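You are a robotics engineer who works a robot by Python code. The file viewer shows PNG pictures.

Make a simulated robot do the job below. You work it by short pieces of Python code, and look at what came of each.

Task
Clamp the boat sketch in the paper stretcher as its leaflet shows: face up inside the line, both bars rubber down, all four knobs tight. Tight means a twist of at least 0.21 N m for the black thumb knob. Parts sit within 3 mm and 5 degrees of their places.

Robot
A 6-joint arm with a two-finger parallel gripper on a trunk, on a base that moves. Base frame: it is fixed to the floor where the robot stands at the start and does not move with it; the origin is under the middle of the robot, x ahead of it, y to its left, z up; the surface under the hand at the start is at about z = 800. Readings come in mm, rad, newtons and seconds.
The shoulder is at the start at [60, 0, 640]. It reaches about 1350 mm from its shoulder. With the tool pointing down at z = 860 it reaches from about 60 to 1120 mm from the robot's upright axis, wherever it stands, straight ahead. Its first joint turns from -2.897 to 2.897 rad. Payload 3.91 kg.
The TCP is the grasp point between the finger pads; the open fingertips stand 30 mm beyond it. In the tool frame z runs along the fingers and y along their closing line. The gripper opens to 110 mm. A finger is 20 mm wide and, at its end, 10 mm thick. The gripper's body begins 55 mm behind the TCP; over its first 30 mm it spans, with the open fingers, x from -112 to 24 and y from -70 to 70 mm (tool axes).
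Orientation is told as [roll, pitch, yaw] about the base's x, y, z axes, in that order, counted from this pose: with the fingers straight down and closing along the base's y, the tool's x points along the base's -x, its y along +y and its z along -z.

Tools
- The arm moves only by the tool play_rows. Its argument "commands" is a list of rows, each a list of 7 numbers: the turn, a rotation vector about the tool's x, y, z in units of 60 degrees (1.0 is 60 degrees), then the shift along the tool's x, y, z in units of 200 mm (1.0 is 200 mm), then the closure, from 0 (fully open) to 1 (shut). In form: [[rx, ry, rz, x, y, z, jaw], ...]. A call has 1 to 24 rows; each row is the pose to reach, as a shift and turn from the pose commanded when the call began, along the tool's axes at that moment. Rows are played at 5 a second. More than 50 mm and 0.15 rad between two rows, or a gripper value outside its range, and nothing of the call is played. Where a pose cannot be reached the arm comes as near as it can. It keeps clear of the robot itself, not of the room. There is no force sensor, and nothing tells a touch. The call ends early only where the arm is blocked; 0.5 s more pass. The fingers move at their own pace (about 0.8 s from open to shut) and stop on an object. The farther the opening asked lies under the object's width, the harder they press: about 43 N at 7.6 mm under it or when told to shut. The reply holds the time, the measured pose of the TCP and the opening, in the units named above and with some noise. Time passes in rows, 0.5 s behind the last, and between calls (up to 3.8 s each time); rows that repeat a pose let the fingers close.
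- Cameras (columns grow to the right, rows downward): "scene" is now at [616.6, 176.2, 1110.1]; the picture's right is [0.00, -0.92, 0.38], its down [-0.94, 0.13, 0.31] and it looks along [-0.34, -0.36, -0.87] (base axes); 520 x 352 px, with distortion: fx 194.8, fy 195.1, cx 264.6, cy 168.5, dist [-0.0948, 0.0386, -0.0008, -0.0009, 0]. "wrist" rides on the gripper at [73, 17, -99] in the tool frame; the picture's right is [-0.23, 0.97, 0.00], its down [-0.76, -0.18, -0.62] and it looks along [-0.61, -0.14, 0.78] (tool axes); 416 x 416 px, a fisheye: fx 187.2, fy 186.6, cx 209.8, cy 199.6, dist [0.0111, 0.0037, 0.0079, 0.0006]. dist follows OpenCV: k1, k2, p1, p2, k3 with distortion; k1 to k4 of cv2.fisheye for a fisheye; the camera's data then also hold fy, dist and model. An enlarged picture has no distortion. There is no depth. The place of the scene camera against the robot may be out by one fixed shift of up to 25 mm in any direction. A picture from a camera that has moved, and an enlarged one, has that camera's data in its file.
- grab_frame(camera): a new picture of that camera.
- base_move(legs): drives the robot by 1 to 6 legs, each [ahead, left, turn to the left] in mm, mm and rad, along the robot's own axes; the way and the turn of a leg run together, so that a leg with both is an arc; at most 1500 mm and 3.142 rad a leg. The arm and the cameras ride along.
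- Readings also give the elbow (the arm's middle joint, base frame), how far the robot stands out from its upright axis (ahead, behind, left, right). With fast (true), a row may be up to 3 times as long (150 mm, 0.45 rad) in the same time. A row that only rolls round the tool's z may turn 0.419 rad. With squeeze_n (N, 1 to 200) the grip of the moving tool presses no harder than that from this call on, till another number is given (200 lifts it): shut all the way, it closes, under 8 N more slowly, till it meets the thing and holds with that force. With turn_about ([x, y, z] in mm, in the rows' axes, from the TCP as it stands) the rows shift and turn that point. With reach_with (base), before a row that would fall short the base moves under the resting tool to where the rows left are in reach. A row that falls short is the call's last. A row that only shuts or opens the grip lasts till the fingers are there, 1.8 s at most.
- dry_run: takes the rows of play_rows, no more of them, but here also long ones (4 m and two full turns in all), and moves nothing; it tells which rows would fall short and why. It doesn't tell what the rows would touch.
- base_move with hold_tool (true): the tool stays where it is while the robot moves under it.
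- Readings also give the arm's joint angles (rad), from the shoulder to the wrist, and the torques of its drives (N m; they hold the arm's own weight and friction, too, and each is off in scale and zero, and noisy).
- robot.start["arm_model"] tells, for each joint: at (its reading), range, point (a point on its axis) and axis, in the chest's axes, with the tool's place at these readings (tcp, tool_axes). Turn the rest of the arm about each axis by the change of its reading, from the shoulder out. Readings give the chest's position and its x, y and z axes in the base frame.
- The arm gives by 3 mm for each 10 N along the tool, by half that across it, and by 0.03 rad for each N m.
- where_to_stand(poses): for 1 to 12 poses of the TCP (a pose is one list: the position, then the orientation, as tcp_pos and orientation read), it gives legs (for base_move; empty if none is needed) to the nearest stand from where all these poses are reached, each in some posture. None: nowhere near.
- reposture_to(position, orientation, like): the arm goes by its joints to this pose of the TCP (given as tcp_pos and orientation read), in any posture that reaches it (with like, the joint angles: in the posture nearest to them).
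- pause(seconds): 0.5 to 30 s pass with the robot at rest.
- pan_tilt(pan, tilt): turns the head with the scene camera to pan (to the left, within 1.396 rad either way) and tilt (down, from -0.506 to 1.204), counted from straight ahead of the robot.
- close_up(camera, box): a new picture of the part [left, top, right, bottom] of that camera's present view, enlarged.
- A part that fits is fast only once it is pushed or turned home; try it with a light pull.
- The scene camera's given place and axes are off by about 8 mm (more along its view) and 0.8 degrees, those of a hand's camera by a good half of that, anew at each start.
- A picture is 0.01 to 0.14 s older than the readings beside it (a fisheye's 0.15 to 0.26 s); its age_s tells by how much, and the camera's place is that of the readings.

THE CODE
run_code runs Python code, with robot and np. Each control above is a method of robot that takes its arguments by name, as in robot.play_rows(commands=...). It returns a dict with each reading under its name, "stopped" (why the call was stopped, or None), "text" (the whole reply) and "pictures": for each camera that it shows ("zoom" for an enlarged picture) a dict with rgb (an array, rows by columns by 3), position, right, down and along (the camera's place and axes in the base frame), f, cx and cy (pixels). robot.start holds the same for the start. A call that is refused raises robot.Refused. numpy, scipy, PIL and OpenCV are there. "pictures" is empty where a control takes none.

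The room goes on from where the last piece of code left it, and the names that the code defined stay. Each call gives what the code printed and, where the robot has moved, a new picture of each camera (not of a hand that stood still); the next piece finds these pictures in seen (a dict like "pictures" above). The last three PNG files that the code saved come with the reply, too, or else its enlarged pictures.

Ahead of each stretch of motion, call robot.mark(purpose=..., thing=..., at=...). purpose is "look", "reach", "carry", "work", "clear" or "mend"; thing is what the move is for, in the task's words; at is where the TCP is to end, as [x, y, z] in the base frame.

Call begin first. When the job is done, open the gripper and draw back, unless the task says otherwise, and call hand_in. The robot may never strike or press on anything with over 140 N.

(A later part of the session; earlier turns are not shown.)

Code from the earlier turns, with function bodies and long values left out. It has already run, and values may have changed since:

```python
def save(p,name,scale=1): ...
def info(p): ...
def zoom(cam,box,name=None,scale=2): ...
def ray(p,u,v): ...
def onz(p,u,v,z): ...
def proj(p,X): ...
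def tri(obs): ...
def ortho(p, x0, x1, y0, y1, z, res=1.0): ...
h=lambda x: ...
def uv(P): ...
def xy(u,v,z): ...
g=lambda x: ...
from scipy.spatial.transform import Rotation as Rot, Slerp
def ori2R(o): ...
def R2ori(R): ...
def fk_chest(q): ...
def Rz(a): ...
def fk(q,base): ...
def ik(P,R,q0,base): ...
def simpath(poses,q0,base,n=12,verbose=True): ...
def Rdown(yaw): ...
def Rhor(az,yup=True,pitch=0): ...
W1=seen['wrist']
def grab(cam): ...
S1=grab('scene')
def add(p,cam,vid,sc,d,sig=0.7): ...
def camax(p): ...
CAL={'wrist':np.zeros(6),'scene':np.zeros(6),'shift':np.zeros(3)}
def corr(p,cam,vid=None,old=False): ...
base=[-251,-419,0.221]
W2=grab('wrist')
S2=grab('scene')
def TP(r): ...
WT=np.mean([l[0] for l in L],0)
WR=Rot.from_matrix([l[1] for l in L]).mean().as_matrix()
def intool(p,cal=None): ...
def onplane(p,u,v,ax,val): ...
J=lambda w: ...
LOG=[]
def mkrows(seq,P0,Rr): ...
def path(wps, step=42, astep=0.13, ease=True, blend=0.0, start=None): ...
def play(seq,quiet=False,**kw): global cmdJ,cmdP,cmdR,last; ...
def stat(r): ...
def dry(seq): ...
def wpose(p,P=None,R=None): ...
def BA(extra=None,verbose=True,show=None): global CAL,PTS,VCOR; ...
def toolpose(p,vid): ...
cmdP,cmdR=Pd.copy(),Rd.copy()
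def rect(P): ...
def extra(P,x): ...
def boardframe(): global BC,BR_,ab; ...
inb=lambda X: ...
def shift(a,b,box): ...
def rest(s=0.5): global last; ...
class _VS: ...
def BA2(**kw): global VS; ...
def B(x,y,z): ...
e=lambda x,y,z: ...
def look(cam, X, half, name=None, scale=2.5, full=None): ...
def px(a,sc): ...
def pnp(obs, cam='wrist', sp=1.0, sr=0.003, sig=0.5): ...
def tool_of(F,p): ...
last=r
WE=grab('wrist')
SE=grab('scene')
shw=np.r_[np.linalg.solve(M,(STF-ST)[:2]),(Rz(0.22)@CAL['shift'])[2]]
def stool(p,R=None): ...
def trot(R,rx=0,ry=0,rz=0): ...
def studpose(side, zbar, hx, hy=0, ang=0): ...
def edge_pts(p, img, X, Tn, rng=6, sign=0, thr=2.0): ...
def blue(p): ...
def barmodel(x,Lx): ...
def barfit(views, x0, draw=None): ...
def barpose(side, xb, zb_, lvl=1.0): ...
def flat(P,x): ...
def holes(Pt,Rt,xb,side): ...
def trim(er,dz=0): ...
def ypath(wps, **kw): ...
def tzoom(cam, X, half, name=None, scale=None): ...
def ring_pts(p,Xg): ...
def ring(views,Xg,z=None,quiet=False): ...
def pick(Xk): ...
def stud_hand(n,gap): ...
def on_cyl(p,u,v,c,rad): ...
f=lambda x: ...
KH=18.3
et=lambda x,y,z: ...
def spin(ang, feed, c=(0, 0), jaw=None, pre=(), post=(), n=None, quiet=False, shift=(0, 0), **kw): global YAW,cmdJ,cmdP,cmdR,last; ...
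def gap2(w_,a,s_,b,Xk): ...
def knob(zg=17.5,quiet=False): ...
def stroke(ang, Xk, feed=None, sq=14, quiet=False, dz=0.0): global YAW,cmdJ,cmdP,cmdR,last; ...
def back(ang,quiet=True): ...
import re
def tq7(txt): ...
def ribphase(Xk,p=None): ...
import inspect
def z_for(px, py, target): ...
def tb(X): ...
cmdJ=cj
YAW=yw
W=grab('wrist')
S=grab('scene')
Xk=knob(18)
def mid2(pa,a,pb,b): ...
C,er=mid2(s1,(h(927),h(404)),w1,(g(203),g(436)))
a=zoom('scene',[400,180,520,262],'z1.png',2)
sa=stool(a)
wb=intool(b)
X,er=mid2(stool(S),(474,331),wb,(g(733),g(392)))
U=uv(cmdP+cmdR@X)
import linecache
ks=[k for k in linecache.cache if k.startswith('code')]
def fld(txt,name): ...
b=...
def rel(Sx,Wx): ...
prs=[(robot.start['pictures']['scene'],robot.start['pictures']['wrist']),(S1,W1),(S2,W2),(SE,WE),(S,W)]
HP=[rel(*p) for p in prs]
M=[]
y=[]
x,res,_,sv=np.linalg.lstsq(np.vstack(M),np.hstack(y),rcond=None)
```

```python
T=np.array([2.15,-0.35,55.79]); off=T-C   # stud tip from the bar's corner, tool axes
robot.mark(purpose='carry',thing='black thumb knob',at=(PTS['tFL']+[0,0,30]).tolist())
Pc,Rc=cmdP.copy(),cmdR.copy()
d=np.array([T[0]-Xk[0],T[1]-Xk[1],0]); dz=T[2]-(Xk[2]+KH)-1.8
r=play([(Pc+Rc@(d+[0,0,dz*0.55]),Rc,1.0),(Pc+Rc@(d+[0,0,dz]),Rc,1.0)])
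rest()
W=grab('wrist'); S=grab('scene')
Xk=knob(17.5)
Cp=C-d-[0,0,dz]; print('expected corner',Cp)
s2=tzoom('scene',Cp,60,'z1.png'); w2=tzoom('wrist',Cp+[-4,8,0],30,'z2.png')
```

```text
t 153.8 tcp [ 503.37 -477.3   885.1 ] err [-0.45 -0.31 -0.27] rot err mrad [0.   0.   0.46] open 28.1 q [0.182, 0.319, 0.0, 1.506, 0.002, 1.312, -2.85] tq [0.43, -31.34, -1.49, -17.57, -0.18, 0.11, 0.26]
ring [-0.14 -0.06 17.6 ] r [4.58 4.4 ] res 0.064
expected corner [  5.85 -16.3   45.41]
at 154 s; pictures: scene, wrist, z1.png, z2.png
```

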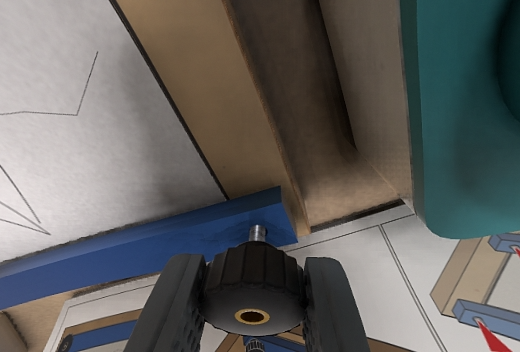

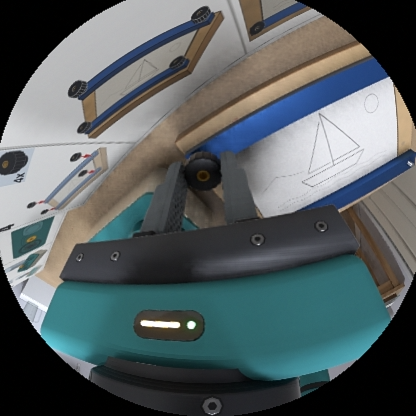

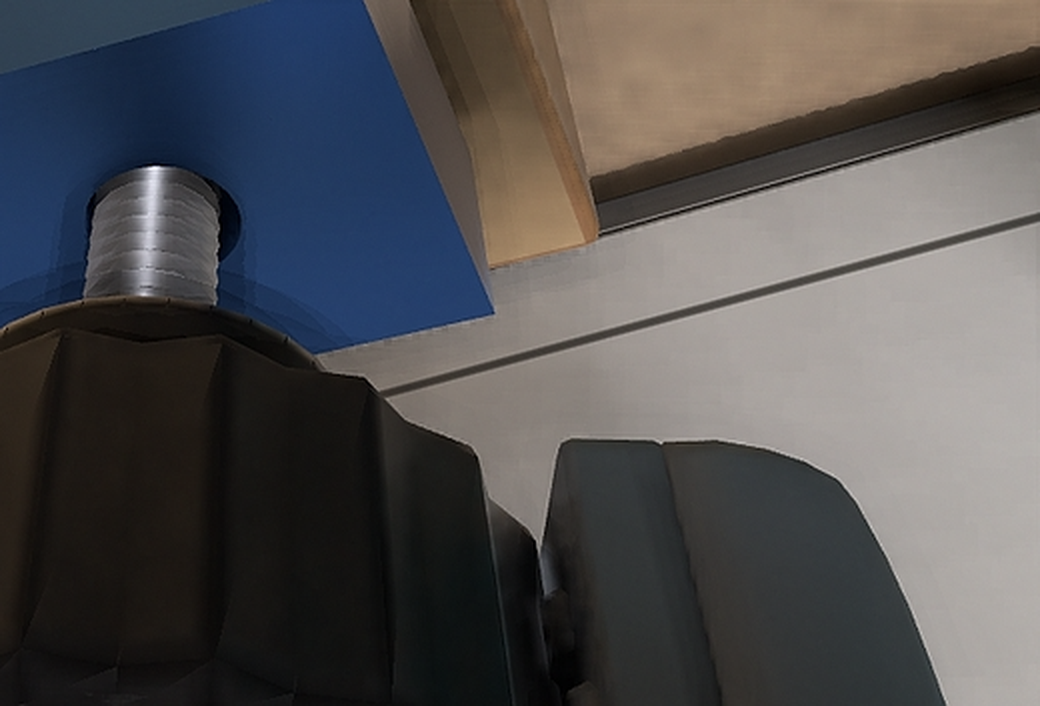

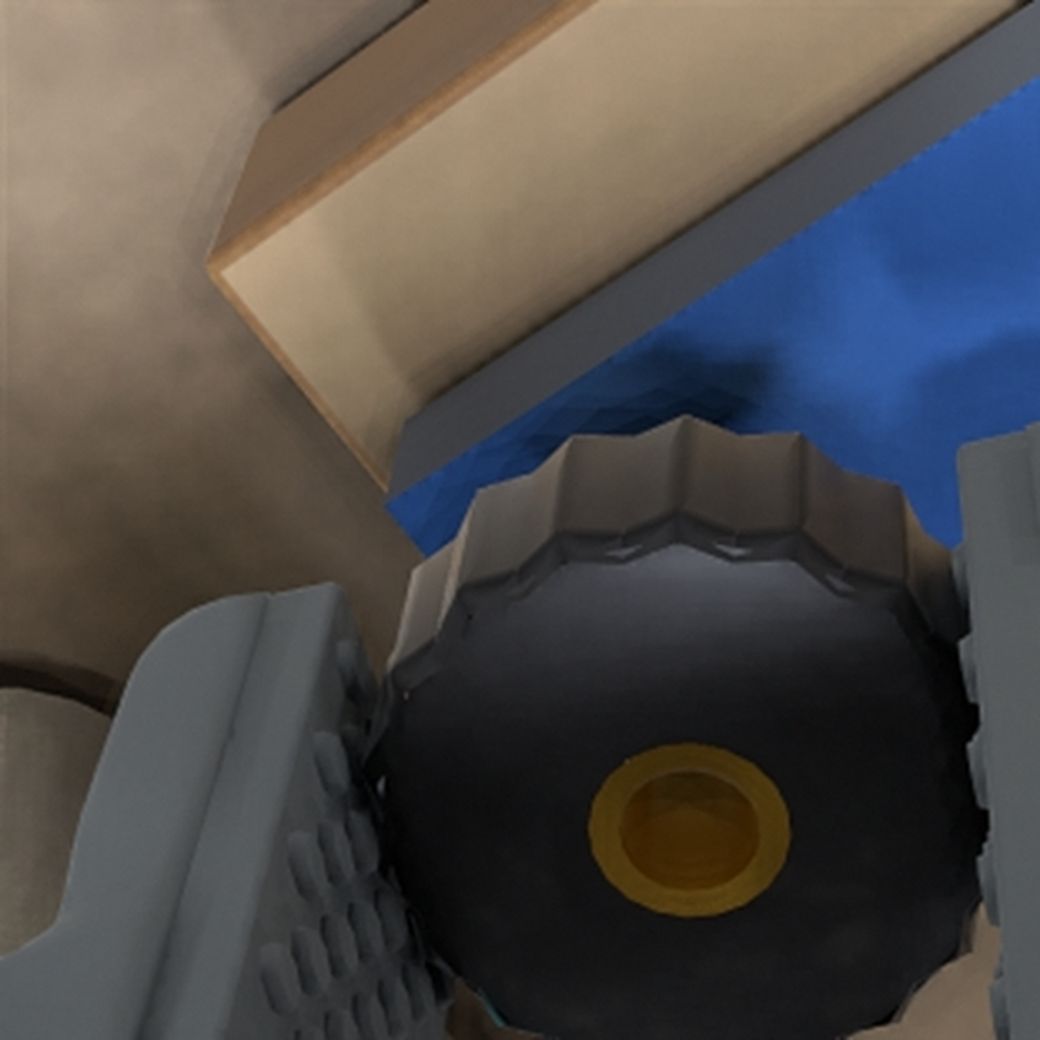

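```python
C1,er=mid2(s2,(h(494),h(313)),w2,(g(385),g(505))); print(C1,er,'tip',C1+off,'knob',Xk,'gap',C1[2]-Xk[2]-KH)
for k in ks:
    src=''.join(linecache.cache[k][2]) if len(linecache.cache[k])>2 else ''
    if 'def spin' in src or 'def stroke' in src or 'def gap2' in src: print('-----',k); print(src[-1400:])
```

```text
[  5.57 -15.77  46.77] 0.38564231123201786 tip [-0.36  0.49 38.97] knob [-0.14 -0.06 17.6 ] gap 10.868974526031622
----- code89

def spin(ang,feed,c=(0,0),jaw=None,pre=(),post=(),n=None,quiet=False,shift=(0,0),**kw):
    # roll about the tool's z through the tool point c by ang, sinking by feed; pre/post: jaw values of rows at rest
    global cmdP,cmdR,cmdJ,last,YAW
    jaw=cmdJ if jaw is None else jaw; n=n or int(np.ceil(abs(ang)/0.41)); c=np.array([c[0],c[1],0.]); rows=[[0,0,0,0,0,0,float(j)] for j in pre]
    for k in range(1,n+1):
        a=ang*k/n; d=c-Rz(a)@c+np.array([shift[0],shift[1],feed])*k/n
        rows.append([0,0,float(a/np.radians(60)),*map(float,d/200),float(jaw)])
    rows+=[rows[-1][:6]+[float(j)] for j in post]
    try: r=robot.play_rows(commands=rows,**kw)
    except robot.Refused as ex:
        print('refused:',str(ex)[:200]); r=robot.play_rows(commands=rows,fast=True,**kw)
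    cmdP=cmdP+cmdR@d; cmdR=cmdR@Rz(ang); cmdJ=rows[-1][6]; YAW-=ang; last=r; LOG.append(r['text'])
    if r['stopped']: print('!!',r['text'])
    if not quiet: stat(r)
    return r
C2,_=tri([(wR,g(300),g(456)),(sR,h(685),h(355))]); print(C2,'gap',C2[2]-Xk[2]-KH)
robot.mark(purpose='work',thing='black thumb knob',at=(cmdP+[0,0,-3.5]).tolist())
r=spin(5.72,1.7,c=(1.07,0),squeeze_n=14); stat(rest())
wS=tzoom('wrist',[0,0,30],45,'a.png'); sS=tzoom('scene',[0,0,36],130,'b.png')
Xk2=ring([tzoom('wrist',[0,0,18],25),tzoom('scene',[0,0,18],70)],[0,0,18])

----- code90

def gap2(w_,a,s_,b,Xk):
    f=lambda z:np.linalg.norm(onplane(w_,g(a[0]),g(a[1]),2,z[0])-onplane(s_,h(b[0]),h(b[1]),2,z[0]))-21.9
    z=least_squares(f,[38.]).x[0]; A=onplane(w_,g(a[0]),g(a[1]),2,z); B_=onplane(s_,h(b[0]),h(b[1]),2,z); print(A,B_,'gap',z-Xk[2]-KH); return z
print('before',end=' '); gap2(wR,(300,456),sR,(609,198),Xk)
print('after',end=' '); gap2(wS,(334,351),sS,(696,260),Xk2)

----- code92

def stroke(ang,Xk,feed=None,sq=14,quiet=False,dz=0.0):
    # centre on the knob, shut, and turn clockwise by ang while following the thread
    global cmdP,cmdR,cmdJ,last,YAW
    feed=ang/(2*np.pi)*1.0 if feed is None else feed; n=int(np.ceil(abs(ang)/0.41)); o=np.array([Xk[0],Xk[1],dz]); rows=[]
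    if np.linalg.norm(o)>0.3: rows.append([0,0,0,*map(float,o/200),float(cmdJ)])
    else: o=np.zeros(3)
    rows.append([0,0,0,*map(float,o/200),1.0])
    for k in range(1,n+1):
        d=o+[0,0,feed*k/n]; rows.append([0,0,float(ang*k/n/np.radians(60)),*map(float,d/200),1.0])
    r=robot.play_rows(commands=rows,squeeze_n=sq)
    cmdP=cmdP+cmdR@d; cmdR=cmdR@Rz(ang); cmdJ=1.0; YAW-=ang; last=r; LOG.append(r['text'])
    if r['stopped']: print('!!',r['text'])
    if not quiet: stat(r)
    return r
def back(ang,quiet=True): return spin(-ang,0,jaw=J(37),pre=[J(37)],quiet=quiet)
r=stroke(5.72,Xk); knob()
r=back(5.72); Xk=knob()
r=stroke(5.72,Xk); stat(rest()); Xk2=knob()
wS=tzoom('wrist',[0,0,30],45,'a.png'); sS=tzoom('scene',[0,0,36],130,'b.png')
at 154 s; pictures: none, as the robot has not moved
```

```python
Pc,Rc=cmdP.copy(),cmdR.copy()
d=np.array([-0.2,0.5,0])
r=play([(Pc+Rc@(d+[0,0,3.0]),Rc,1.0),(Pc+Rc@(d+[0,0,6.2]),Rc,1.0),(Pc+Rc@(d+[0,0,8.3]),Rc,1.0)])
rest()
W=grab('wrist'); S=grab('scene')
Xk=knob(17.5)
Cp=C1-d-[0,0,8]
s2=tzoom('scene',Cp,60,'z1.png'); w2=tzoom('wrist',Cp+[-4,8,0],30,'z2.png')
print(proj(s2,Cp)*2,proj(w2,Cp)*2.5)
```

```text
t 155.2 tcp [ 503.07 -476.73  877.3 ] err [-0.37  0.62  0.23] rot err mrad [ 5.85  2.61 -0.55] open 28.1 q [0.183, 0.321, 0.0, 1.52, 0.003, 1.297, -2.852] tq [3.3, -30.05, -1.4, -17.31, -0.26, -0.06, 0.28]
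ring [-0.13 -0.07 17.58] r [4.58 4.41] res 0.051
[504.33 338.54] [357.45 503.08]
at 156 s; pictures: scene, wrist, z1.png, z2.png
```

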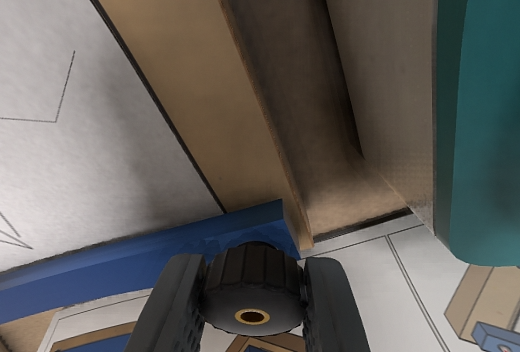

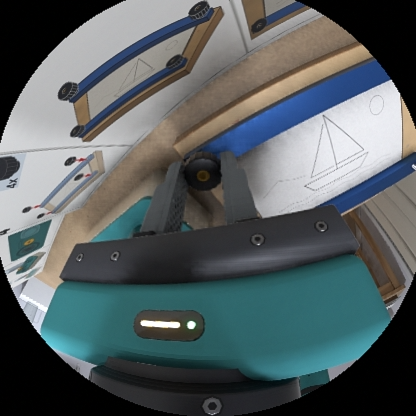

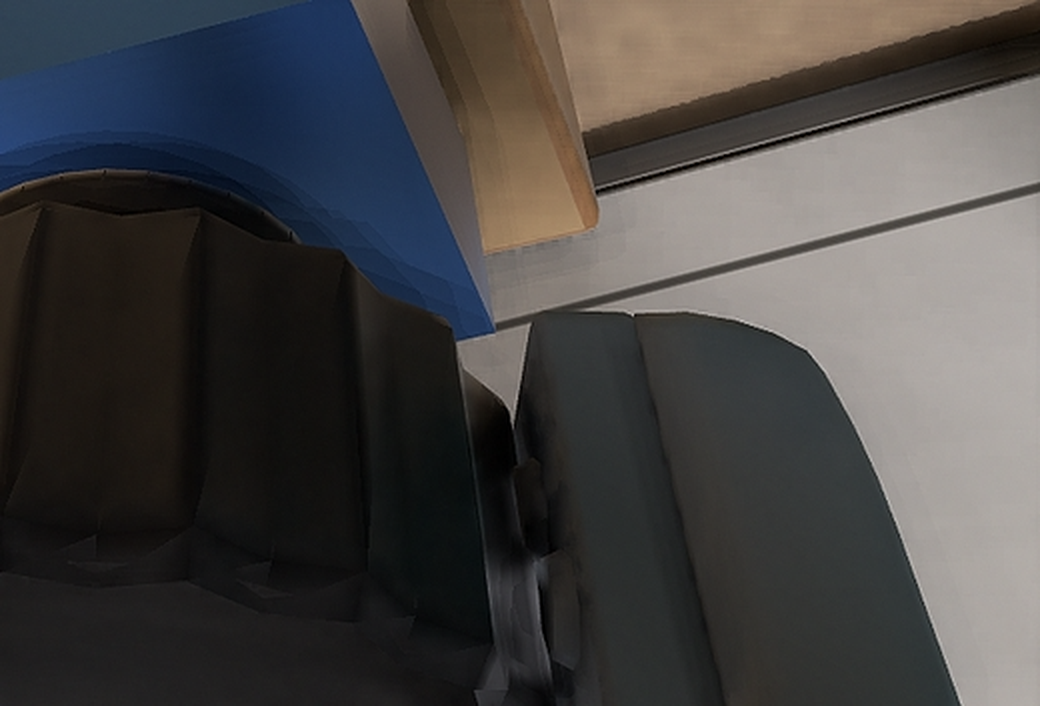

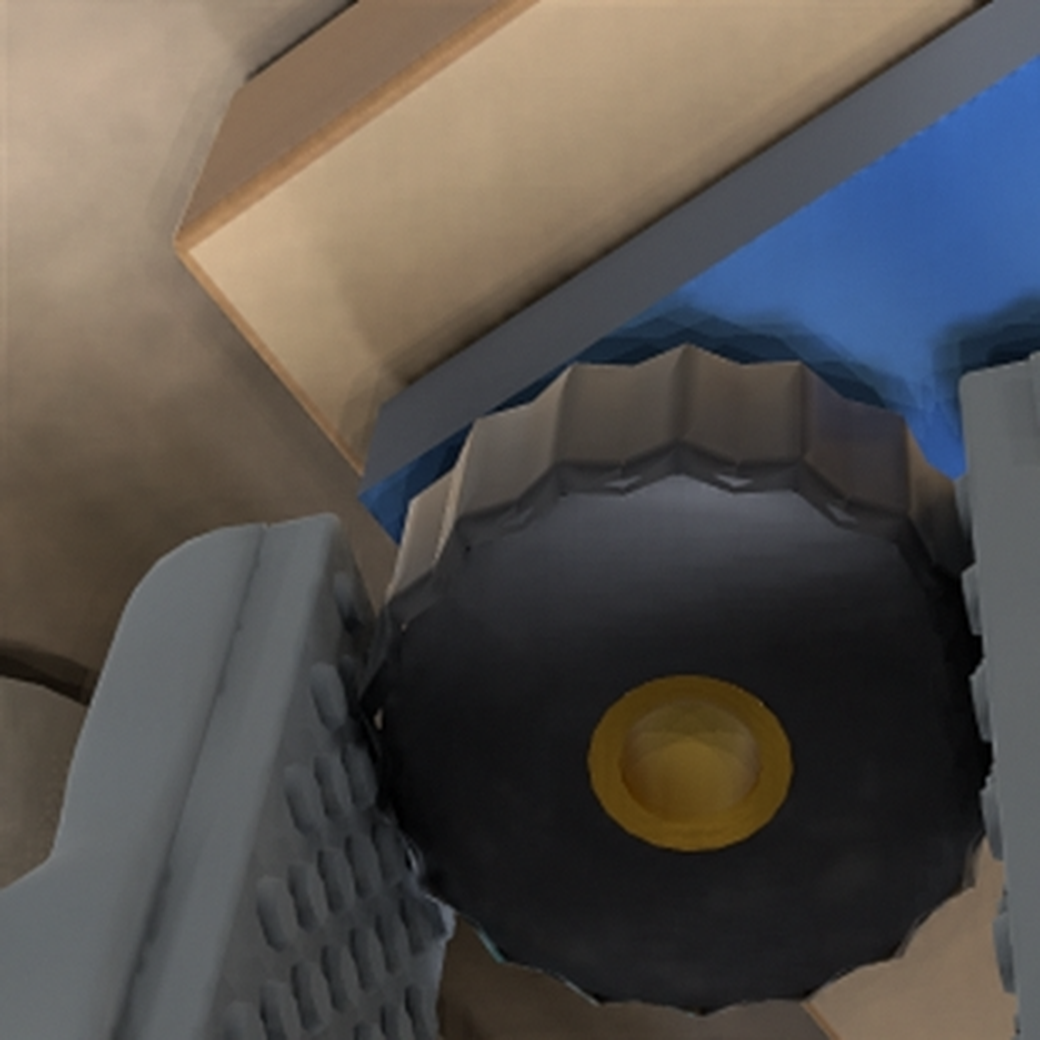

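```python
C2,er=mid2(s2,(h(495),h(331)),w2,(g(359),g(495))); gp=C2[2]-Xk[2]-KH; print(C2,er,'tip',C2+off,'gap',gp)
assert gp<4.6
robot.mark(purpose='work',thing='black thumb knob',at=(cmdP+[0,0,-3.5]).tolist())
r=spin(5.72,1.5,c=(Xk[0],Xk[1]),squeeze_n=14); stat(rest())
W=grab('wrist'); S=grab('scene')
wS=tzoom('wrist',[0,0,30],45,'a.png'); sS=tzoom('scene',[0,0,36],130,'b.png')
Xk2=knob(17.5)
```

```text
[  6.   -16.08  39.29] 0.27742150129675003 tip [ 0.08  0.19 31.49] gap 3.409933034101943
t 159.0 tcp [ 503.09 -476.03  875.5 ] err [-0.39  1.27 -0.07] rot err mrad [-0.7  -4.42 -2.54] open 28.4 q [0.182, 0.321, 0.0, 1.522, 0.0, 1.292, 2.873] tq [2.56, -29.77, -1.75, -16.43, -0.52, -0.02, 0.37]
t 159.5 tcp [ 503.09 -476.03  875.5 ] err [-0.39  1.27 -0.07] rot err mrad [-0.7  -4.42 -2.54] open 28.4 q [0.182, 0.321, 0.0, 1.522, 0.0, 1.292, 2.875] tq [2.29, -29.5, -0.69, -15.98, -0.55, 0.11, 0.36]
ring [-0.1   0.01 17.46] r [4.5  4.66] res 0.081
at 160 s; pictures: scene, wrist, a.png, b.png
```

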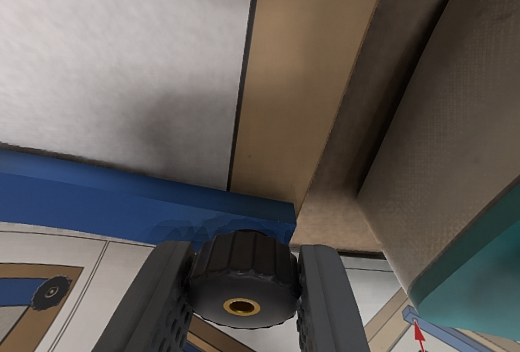

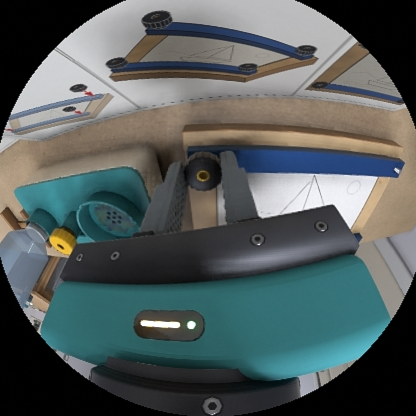

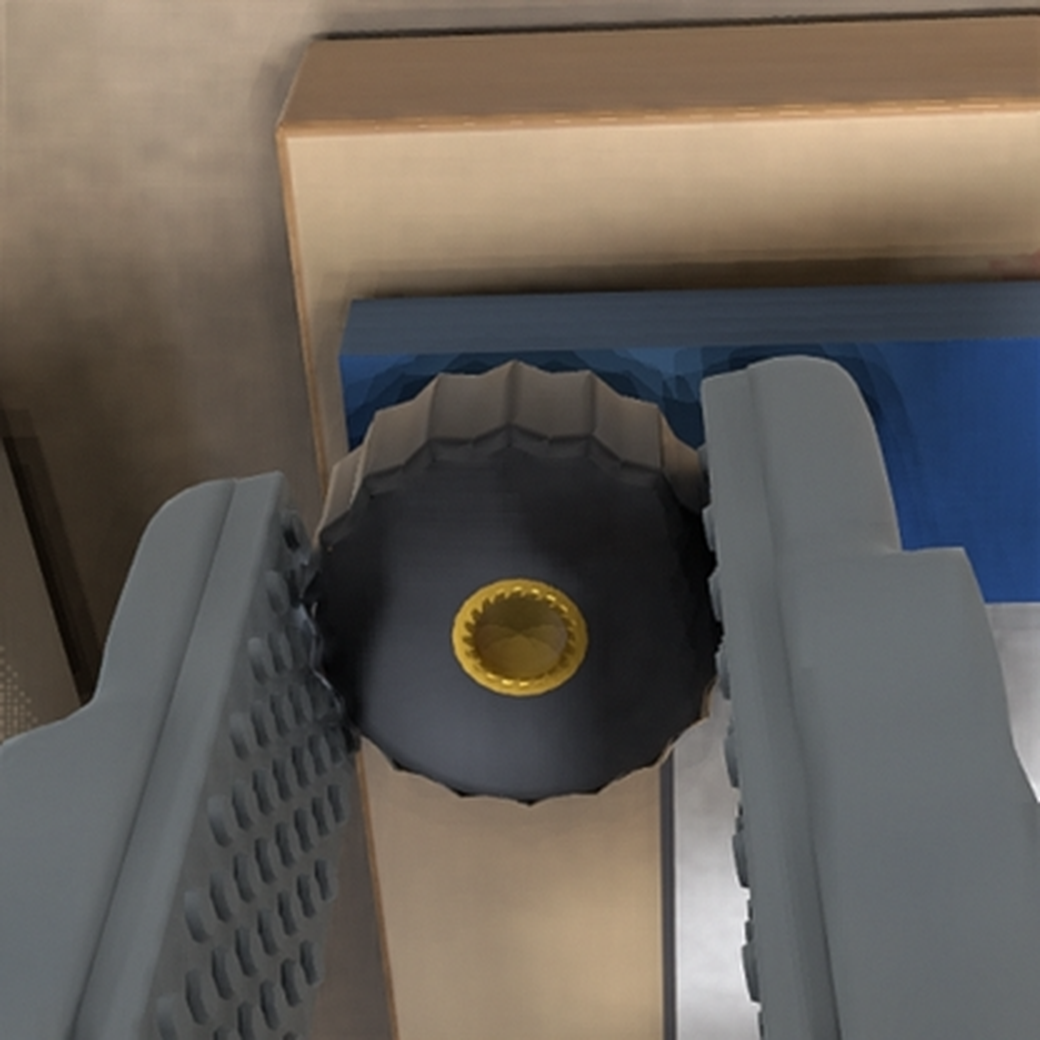

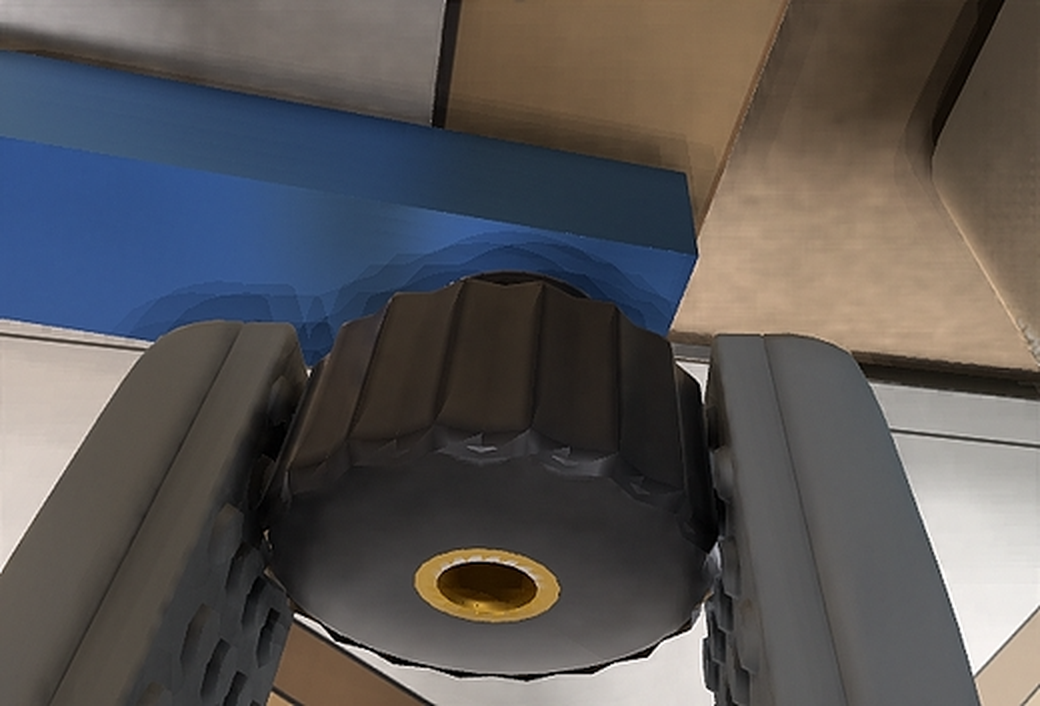

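```python
zb=gap2(wS,(339,353),sS,(697,256),Xk2); gp=zb-Xk2[2]-KH
assert 1.6<gp<3.1
for i in range(2):
    r=back(5.72); Xk=knob()
    r=stroke(5.72,Xk,dz=Xk[2]-17.5 if abs(Xk[2]-17.5)>0.6 else 0)
rest(); W=grab('wrist'); S=grab('scene'); Xk2=knob()
wS=tzoom('wrist',[0,0,30],45,'a.png'); sS=tzoom('scene',[0,0,36],130,'b.png')
```

```text
[ 13.84 -10.66  38.34] [ -7.7  -14.6   38.34] gap 2.5810287351062833
ring [-0.07 -0.21 16.75] r [4.59 4.66] res 0.060
t 167.8 tcp [ 502.98 -477.22  875.1 ] err [-0.53 -0.15 -0.31] rot err mrad [ 0.25 -4.12 -2.54] open 28.6 q [0.183, 0.319, 0.0, 1.524, 0.002, 1.29, 2.873] tq [0.46, -33.05, -1.26, -17.89, -0.21, 0.3, 0.43]
ring [-0.15 -0.45 17.36] r [4.57 4.62] res 0.043
t 176.0 tcp [ 504.67 -476.31  873.6 ] err [ 1.11  0.29 -0.9 ] rot err mrad [ 0.91 -2.86 -1.54] open 28.2 q [0.182, 0.321, 0.0, 1.525, 0.0, 1.286, 2.875] tq [1.85, -33.54, -0.9, -17.01, -0.4, 0.97, 0.39]
ring [-0.44  0.15 16.96] r [4.53 4.6 ] res 0.108
at 177 s; pictures: scene, wrist, a.png, b.png
```

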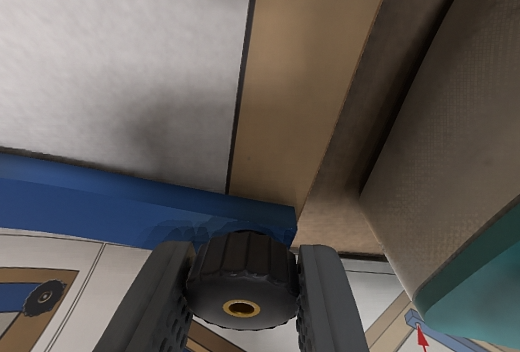

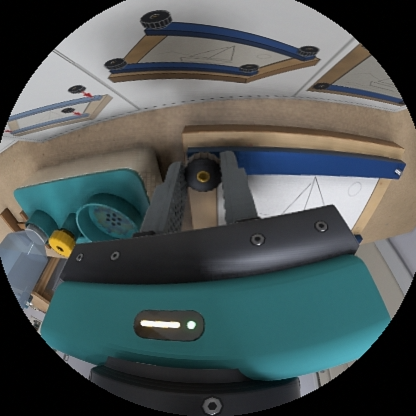

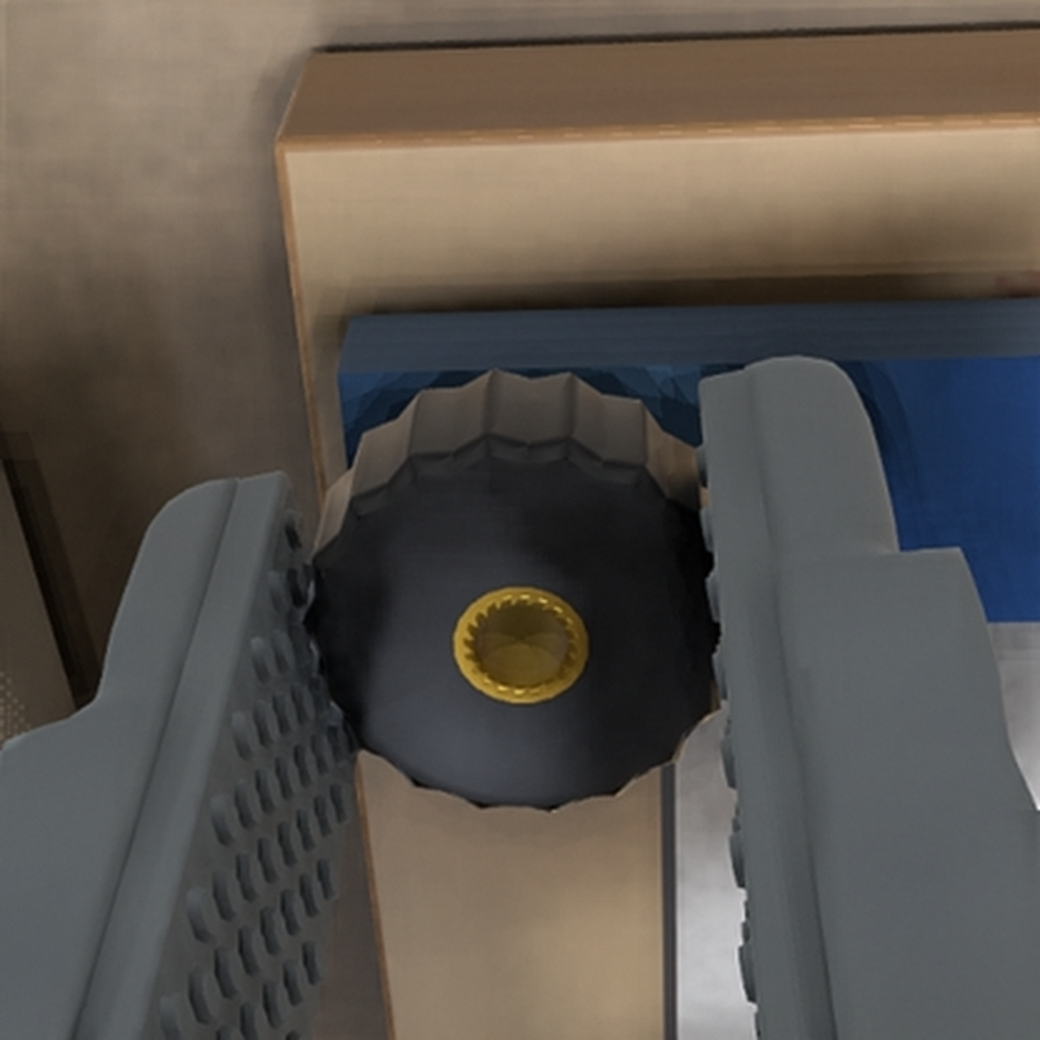

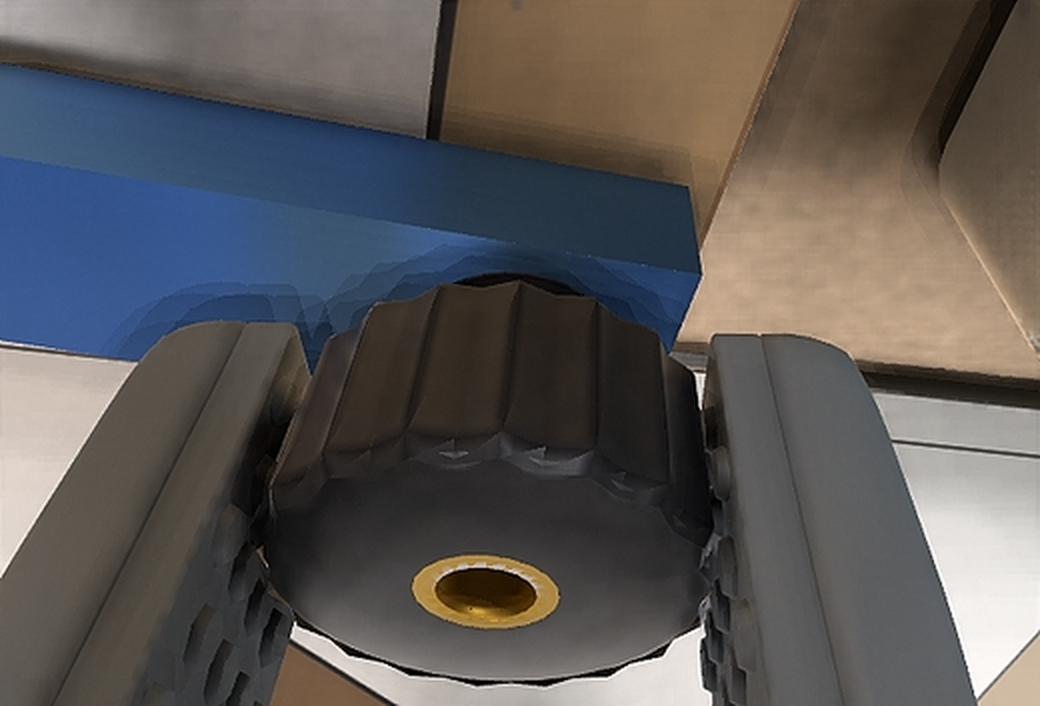

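```python
zb=gap2(wS,(337,373),sS,(702,275),Xk2); gp=zb-Xk2[2]-KH
assert 0.5<gp<1.2
ang=5.5
r=back(ang); Xk=knob()
r=stroke(ang,Xk,dz=Xk[2]-17.5 if abs(Xk[2]-17.5)>0.6 else 0)
rest(); W=grab('wrist'); S=grab('scene'); Xk2=knob()
wS=tzoom('wrist',[0,0,30],45,'a.png'); sS=tzoom('scene',[0,0,36],130,'b.png')
z1=zoom('wrist',[375,150,416,191],'z1.png',2)
```

```text
[ 13.4  -10.7   35.93] [ -8.14 -14.68  35.93] gap 0.67674599066574
ring [ 0.65 -0.68 17.03] r [4.54 4.81] res 0.077
t 185.1 tcp [ 504.43 -476.47  874.1 ] err [-0.05 -0.01  0.47] rot err mrad [-0.04 -3.16  2.46] open 28.9 q [0.182, 0.323, 0.0, 1.524, 0.0, 1.286, 2.869] tq [2.95, -31.96, -1.25, -16.83, -0.52, 0.12, 0.36]
ring [-0.65  0.16 17.39] r [4.49 4.59] res 0.127
at 186 s; pictures: scene, wrist, a.png, b.png, z1.png
```

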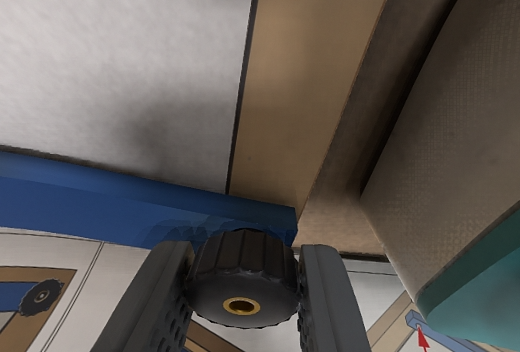

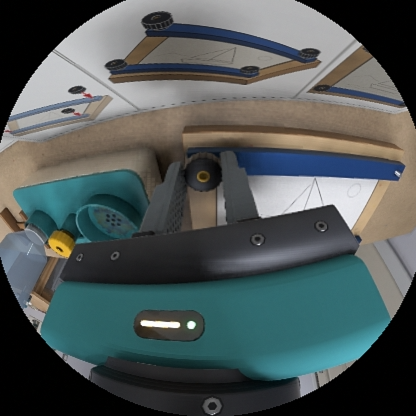

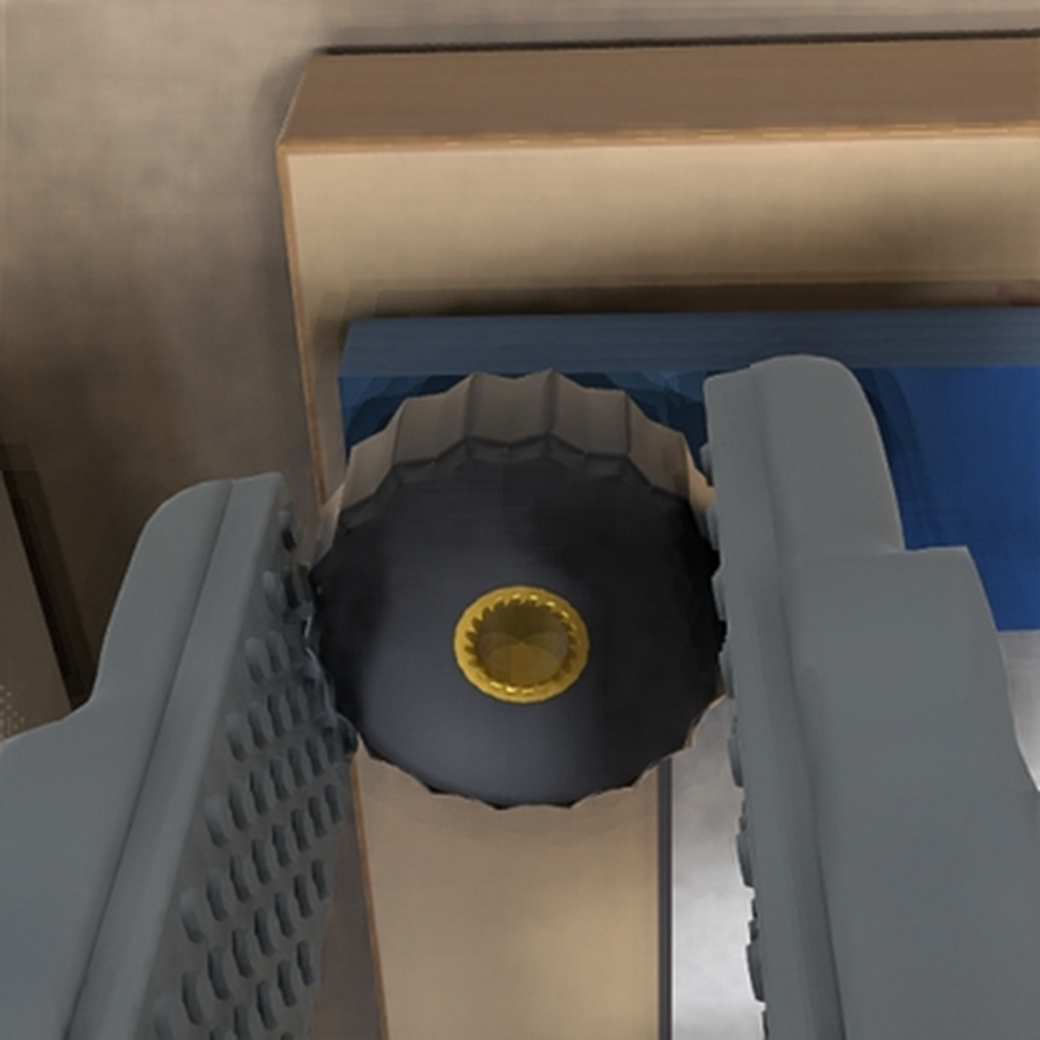

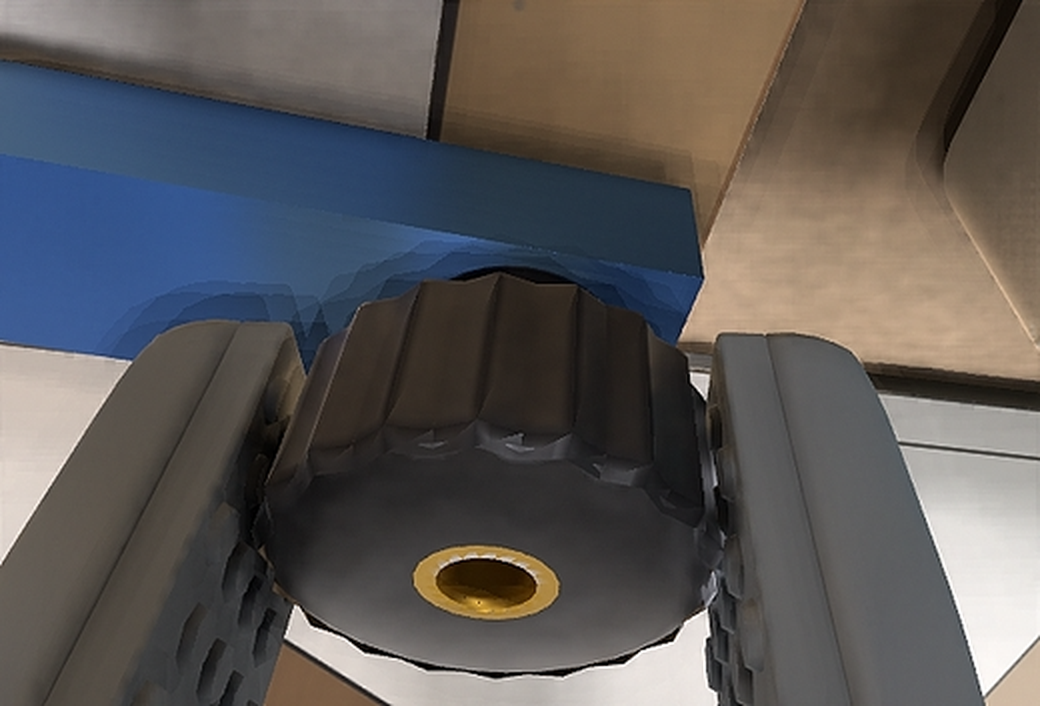

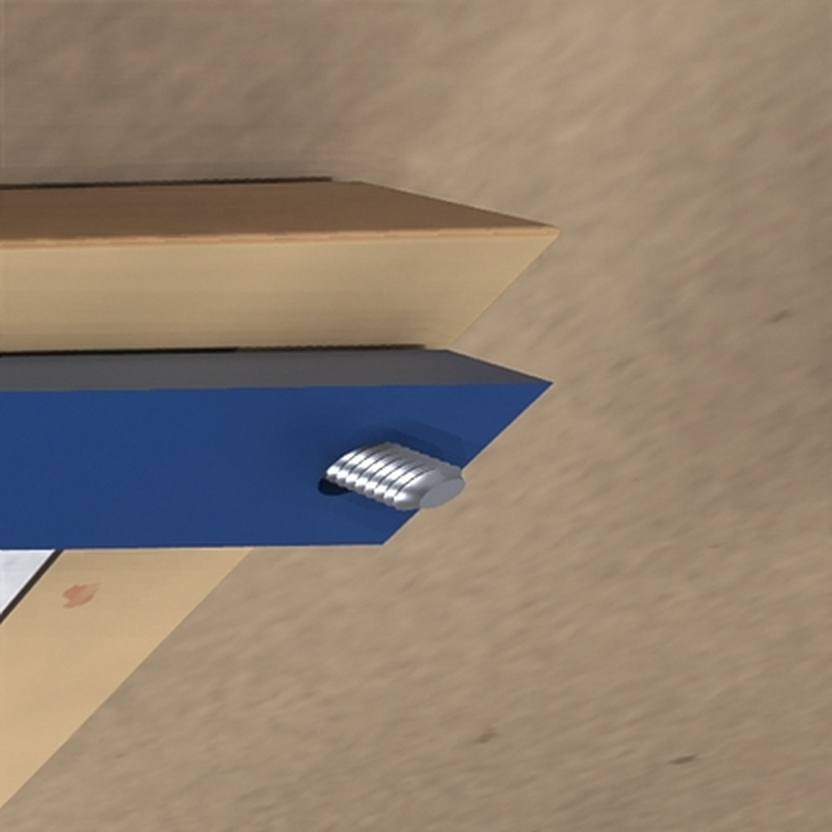

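```python
import itertools
def boxpts(c,axes,rngs,step=12):
    gs=[np.linspace(a,b,max(2,int((b-a)/step)+1)) for a,b in rngs]; G=np.array(list(itertools.product(*gs)))
    on=np.zeros(len(G),bool)
    for i,(a,b) in enumerate(rngs): on|=np.isclose(G[:,i],a)|np.isclose(G[:,i],b)
    return np.array(c)+G[on]@np.array(axes)
def sph(c,r,n=150):
    k=np.arange(n)+.5; z=1-2*k/n; ph=k*2.39996; return np.array(c)+r*np.c_[np.sqrt(1-z*z)*np.cos(ph),np.sqrt(1-z*z)*np.sin(ph),z]
I3=np.eye(3)
HAND={'head':boxpts([-83,0,-124],[[.495,0,.869],[-.869,0,.495],[0,1,0]],[(13,132),(-15,42),(-39,39)]),
 'body':boxpts([0,0,0],I3,[(-26,26),(-65,65),(-150,-55)]),
 'cam':sph([74,24,-96],29),
 'fing':boxpts([0,0,0],I3,[(-10,10),(-36,36),(-55,15)],6),
 'wrist':np.vstack([np.c_[64*np.cos(np.arange(0,6.28,.26)),64*np.sin(np.arange(0,6.28,.26)),np.full(25,z)] for z in range(-330,-140,20)])}
WU,WV=747,-972
TR=np.array([(609,-838),(538,-767),(465,-842),(538,-912)],float)
def dpoly(Q,poly):
    d=np.full(len(Q),-1e9)
    c=poly.mean(0)
    for a,b in zip(poly,np.roll(poly,-1,0)):
        n=np.array([b[1]-a[1],a[0]-b[0]]); n/=np.linalg.norm(n); n*=np.sign(n@(a-c)); d=np.maximum(d,(Q-a)@n)
    return d
BP=np.array([uv(B(sx*92,sy*130,0))[:2] for sx,sy in [(1,1),(1,-1),(-1,-1),(-1,1)]])
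def both(a,b): return np.where((a>0)&(b>0),np.hypot(a,b),np.maximum(a,b))
A_=np.array([uv(np.array(v,float))-uv(np.zeros(3)) for v in I3])
def clear(P,R,parts=None,short=True):
    out={}
    for n,pt in HAND.items():
        if parts and n not in parts: continue
        U=(P+pt@R.T)@A_+uv(np.zeros(3))
        ds={'back':WU-U[:,0],'right':U[:,1]-WV,'table':U[:,2]-800.7,
            'leaf':both(both((549+0.568*(U[:,2]-805)-U[:,0])*0.87,-702-U[:,1]),U[:,2]-1070),
            'tray':both(dpoly(U[:,:2],TR),U[:,2]-828),'board':both(dpoly(U[:,:2],BP),U[:,2]-825)}
        for k,d in ds.items(): out[n+'-'+k]=float(d.min())
    o=sorted(out.items(),key=lambda t:t[1]); return [(k,round(v)) for k,v in o[:4]] if short else out
def Rt(yaw,th): return Rdown(yaw)@Rot.from_rotvec([0,-th,0]).as_matrix()
def gpose(K,yaw,th):
    R=Rt(yaw,th); return K-[0,0,5]-R[:,2]*24.5,R
print('FL check',clear(cmdP,Rdown(0.18+0.32)))
for kn in ('k3','k4'):
    for thd in (20,25,30,35,40):
        best=None
        for yw_ in np.arange(-1.4,1.41,0.1):
            P,R=gpose(PTS[kn],yw_,np.radians(thd)); c=clear(P,R,parts=('head','body','cam','wrist'))
            if best is None or c[0][1]>best[1][0][1]: best=(round(yw_,2),c)
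        print(kn,thd,best)
```

```text
FL check [('head-leaf', 12), ('fing-board', 34), ('head-board', 43), ('fing-leaf', 47)]
k3 20 (np.float64(-1.2), [('head-right', 18), ('body-back', 18), ('wrist-back', 29), ('head-back', 30)])
k3 25 (np.float64(-1.0), [('head-back', 25), ('body-back', 25), ('head-right', 26), ('wrist-leaf', 32)])
k3 30 (np.float64(-0.9), [('head-back', 28), ('wrist-leaf', 28), ('cam-leaf', 30), ('body-back', 32)])
k3 35 (np.float64(-0.8), [('wrist-leaf', 28), ('head-back', 28), ('cam-leaf', 30), ('body-tray', 35)])
k3 40 (np.float64(-0.7), [('cam-tray', 25), ('cam-table', 28), ('body-tray', 29), ('head-back', 30)])
k4 20 (np.float64(0.2), [('head-back', -12), ('body-leaf', -6), ('wrist-leaf', 3), ('cam-leaf', 14)])
k4 25 (np.float64(0.3), [('body-leaf', -4), ('head-back', -2), ('wrist-leaf', 13), ('head-leaf', 14)])
k4 30 (np.float64(0.5), [('body-leaf', 3), ('head-back', 5), ('head-leaf', 10), ('cam-tray', 24)])
k4 35 (np.float64(0.6), [('head-back', 6), ('head-leaf', 9), ('body-leaf', 10), ('cam-tray', 12)])
k4 40 (np.float64(0.4), [('body-leaf', 3), ('cam-tray', 3), ('head-leaf', 14), ('head-back', 15)])
at 186 s; pictures: none, as the robot has not moved
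```

```python
def Rt(yaw,th): return Rdown(yaw)@Rot.from_rotvec([0,-th,0]).as_matrix()
def tpath(wps,y0,th0,**kw):
    # waypoints (P,yaw,lean,jaw)
    out=[]; P0,j0=cmdP,cmdJ
    for P,y,th,j in wps:
        n=int(abs(y-y0)//0.6)+1
        for k in range(1,n+1): f=k/n; out.append((P0+(P-P0)*f,Rt(y0+(y-y0)*f,th0+(th-th0)*f),j0+(j-j0)*f))
        P0,y0,th0,j0=P,y,th,j
    return path(out,**{'step':47,'astep':0.145,'blend':1,**kw})
def worst(seq,parts=('head','body','cam','wrist')):
    return min((clear(P,R,parts)[0][::-1]+(i,) for i,(P,R,j) in enumerate(seq)))
TH=np.radians(30); YK=-0.9
Pg3,Rg3=gpose(PTS['k3'],YK,TH); H3=Pg3-Rg3[:,2]*48
P0=cmdP.copy(); y0=YAW
cj=cmdJ; cmdJ=J(44)
sq=tpath([(P0+[0,0,45],y0+0.1,0,J(44)),(xy(500,-640,945),-2.0,0.1,J(44)),(xy(600,-810,925),-1.15,0.42,J(44)),(H3,YK,TH,J(44))],y0,0); cmdJ=cj
seq=[(P0,cmdR.copy(),J(44))]+sq
print(len(seq),worst(seq),clear(H3,Rg3),dry(seq))
q=simpath([(P,R) for P,R,j in seq[2::4]]+[(H3,Rg3),(Pg3,Rg3)],last['joint angles'],base,n=4)
```

```text
17 (0, 'cam-leaf', 14) [('cam-leaf', 9), ('wrist-leaf', 28), ('body-leaf', 31), ('fing-tray', 38)] every row is in reach
[ 504. -495.  918.] [0.21, 0.33, 0.0, 1.44, -0.01, 1.38, 2.68] err 0.0 margin 0.18 step 0.05 min|q6| 1.31
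[ 501. -618.  941.] [0.34, 0.38, 0.0, 1.33, -0.08, 1.47, 1.99] err 0.0 margin 0.50 step 0.17 min|q6| 1.41
[ 552. -728.  935.] [0.4, 0.51, 0.0, 1.15, -0.26, 1.44, 1.41] err 0.0 margin 0.53 step 0.15 min|q6| 1.44
[ 623. -829.  901.] [0.46, 0.62, 0.0, 1.05, -0.36, 1.15, 0.89] err 0.0 margin 0.63 step 0.13 min|q6| 1.15
[ 649. -850.  875.] [0.47, 0.66, 0.0, 1.04, -0.36, 1.04, 0.77] err 0.0 margin 0.89 step 0.03 min|q6| 1.04
[ 660. -871.  834.] [0.48, 0.71, 0.0, 1.03, -0.36, 1.0, 0.77] err 0.0 margin 0.98 step 0.01 min|q6| 1.00
at 186 s; pictures: scene, wrist
```

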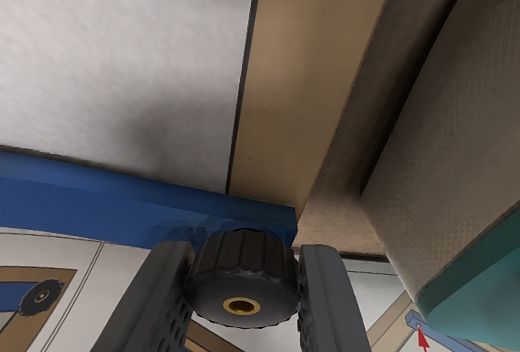

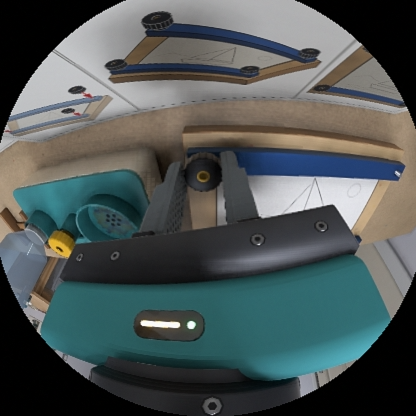

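```python
res=[]
for thd in (25,28,32):
  for YK in (-0.9,-0.75,-0.6,-0.45):
    TH=np.radians(thd); Pg3,Rg3=gpose(PTS['k3'],YK,TH); H3=Pg3-Rg3[:,2]*20+[0,0,25]
    cj=cmdJ; cmdJ=J(44)
    sq=tpath([(P0+[0,0,45],y0+0.1,0,J(44)),(xy(485,-650,945),-2.0,0.05,J(44)),(xy(560,-830,935),-1.1,0.3,J(44)),(xy(630,-865,905),YK-0.1,TH-0.05,J(44)),(H3,YK,TH,J(44))],y0,0); cmdJ=cj
    print(thd,YK,len(sq),worst(sq[2:]),clear(H3,Rg3,('head','body','cam','wrist'))[:2],clear(Pg3,Rg3,('head','body','cam','wrist'))[:2])
```

```text
25 -0.9 17 (26, 'head-back', 14) [('head-back', 26), ('cam-leaf', 28)] [('head-back', 22), ('head-right', 25)]
25 -0.75 17 (23, 'head-back', 14) [('head-back', 23), ('head-right', 31)] [('head-back', 18), ('head-right', 24)]
25 -0.6 18 (22, 'head-back', 15) [('head-back', 22), ('head-right', 31)] [('head-back', 16), ('head-right', 25)]
25 -0.45 19 (22, 'head-back', 16) [('head-back', 22), ('head-right', 32)] [('head-back', 15), ('head-right', 27)]
28 -0.9 17 (24, 'cam-leaf', 14) [('cam-leaf', 24), ('head-back', 30)] [('head-back', 26), ('body-back', 31)]
28 -0.75 17 (29, 'head-back', 14) [('head-back', 29), ('cam-leaf', 33)] [('head-back', 23), ('head-right', 31)]
28 -0.6 18 (28, 'head-back', 15) [('head-back', 28), ('head-right', 37)] [('head-back', 22), ('head-right', 31)]
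28 -0.45 19 (29, 'head-back', 16) [('head-back', 29), ('head-right', 38)] [('head-back', 22), ('cam-tray', 29)]
32 -0.9 17 (19, 'cam-leaf', 14) [('cam-leaf', 19), ('wrist-leaf', 31)] [('wrist-leaf', 23), ('cam-leaf', 28)]
32 -0.75 17 (27, 'cam-leaf', 14) [('cam-leaf', 27), ('head-back', 33)] [('head-back', 27), ('cam-leaf', 35)]
32 -0.6 18 (34, 'head-back', 15) [('head-back', 34), ('cam-leaf', 42)] [('head-back', 26), ('cam-tray', 29)]
32 -0.45 19 (35, 'head-back', 16) [('head-back', 35), ('head-right', 42)] [('cam-tray', 20), ('head-back', 27)]
at 186 s; pictures: none, as the robot has not moved
```

```python
TH=np.radians(30); YK=-0.65; Pg3,Rg3=gpose(PTS['k3'],YK,TH); H3=Pg3-Rg3[:,2]*20+[0,0,25]
cj=cmdJ; cmdJ=J(44)
sq=tpath([(P0+[0,0,45],y0+0.1,0,J(44)),(xy(485,-650,945),-2.0,0.05,J(44)),(xy(560,-830,935),-1.1,0.3,J(44)),(xy(630,-865,905),YK-0.1,TH-0.05,J(44)),(H3,YK,TH,J(44))],y0,0); cmdJ=cj
seq=[(P0,cmdR.copy(),J(44))]+sq
print(worst(seq[3:]),dry(seq))
KN={'FL':cmdP+cmdR@Xk2}
robot.mark(purpose='reach',thing='black thumb knob',at=H3.tolist())
r=play(seq,squeeze_n=200); YAW=YK
rest()
W=grab('wrist'); S=grab('scene'); W3,S3,P3,R3=W,S,cmdP.copy(),cmdR.copy()
save(W,'a.png',2.5); save(S,'b.png',2)
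def lev(p,th):
    # a tool-frame picture in the level frame (tool axes with the lean taken out)
    q=dict(p); M=Rot.from_rotvec([0,-th,0]).as_matrix()
    for k in ('position','right','down','along'): q[k]=M@np.array(p[k])
    return q
def knobt(Xt,th,hs=70):
    M=Rot.from_rotvec([0,-th,0]).as_matrix(); a=tzoom('wrist',Xt,25); b=tzoom('scene',Xt,hs)
    return ring([lev(a,th),lev(b,th)],M@Xt)
Xt=cmdR.T@(PTS['k3']-cmdP); print(Xt)
XL=knobt(Xt,TH,50); print('knob',uv(cmdP+Rdown(YK)@XL),uv(PTS['k3']))
```

```text
(32, 'head-back', 15) every row is in reach
t 190.2 tcp [ 650.43 -867.17  876.5 ] err [-0.2  -1.79  0.51] rot err mrad [-4.38  2.82 -2.  ] open 43.9 q [0.504, 0.642, 0.0, 1.063, -0.225, 0.951, 0.45] tq [0.49, -44.1, -0.76, -17.57, -0.32, -0.42, 0.29]
[10.    0.   61.82]
ring [-19.81   0.84  57.47] r [4.49 4.62] res 0.038
knob [ 664.62 -879.43  818.52] [ 665.64 -881.8   817.45]
at 191 s; pictures: scene, wrist, a.png, b.png
```

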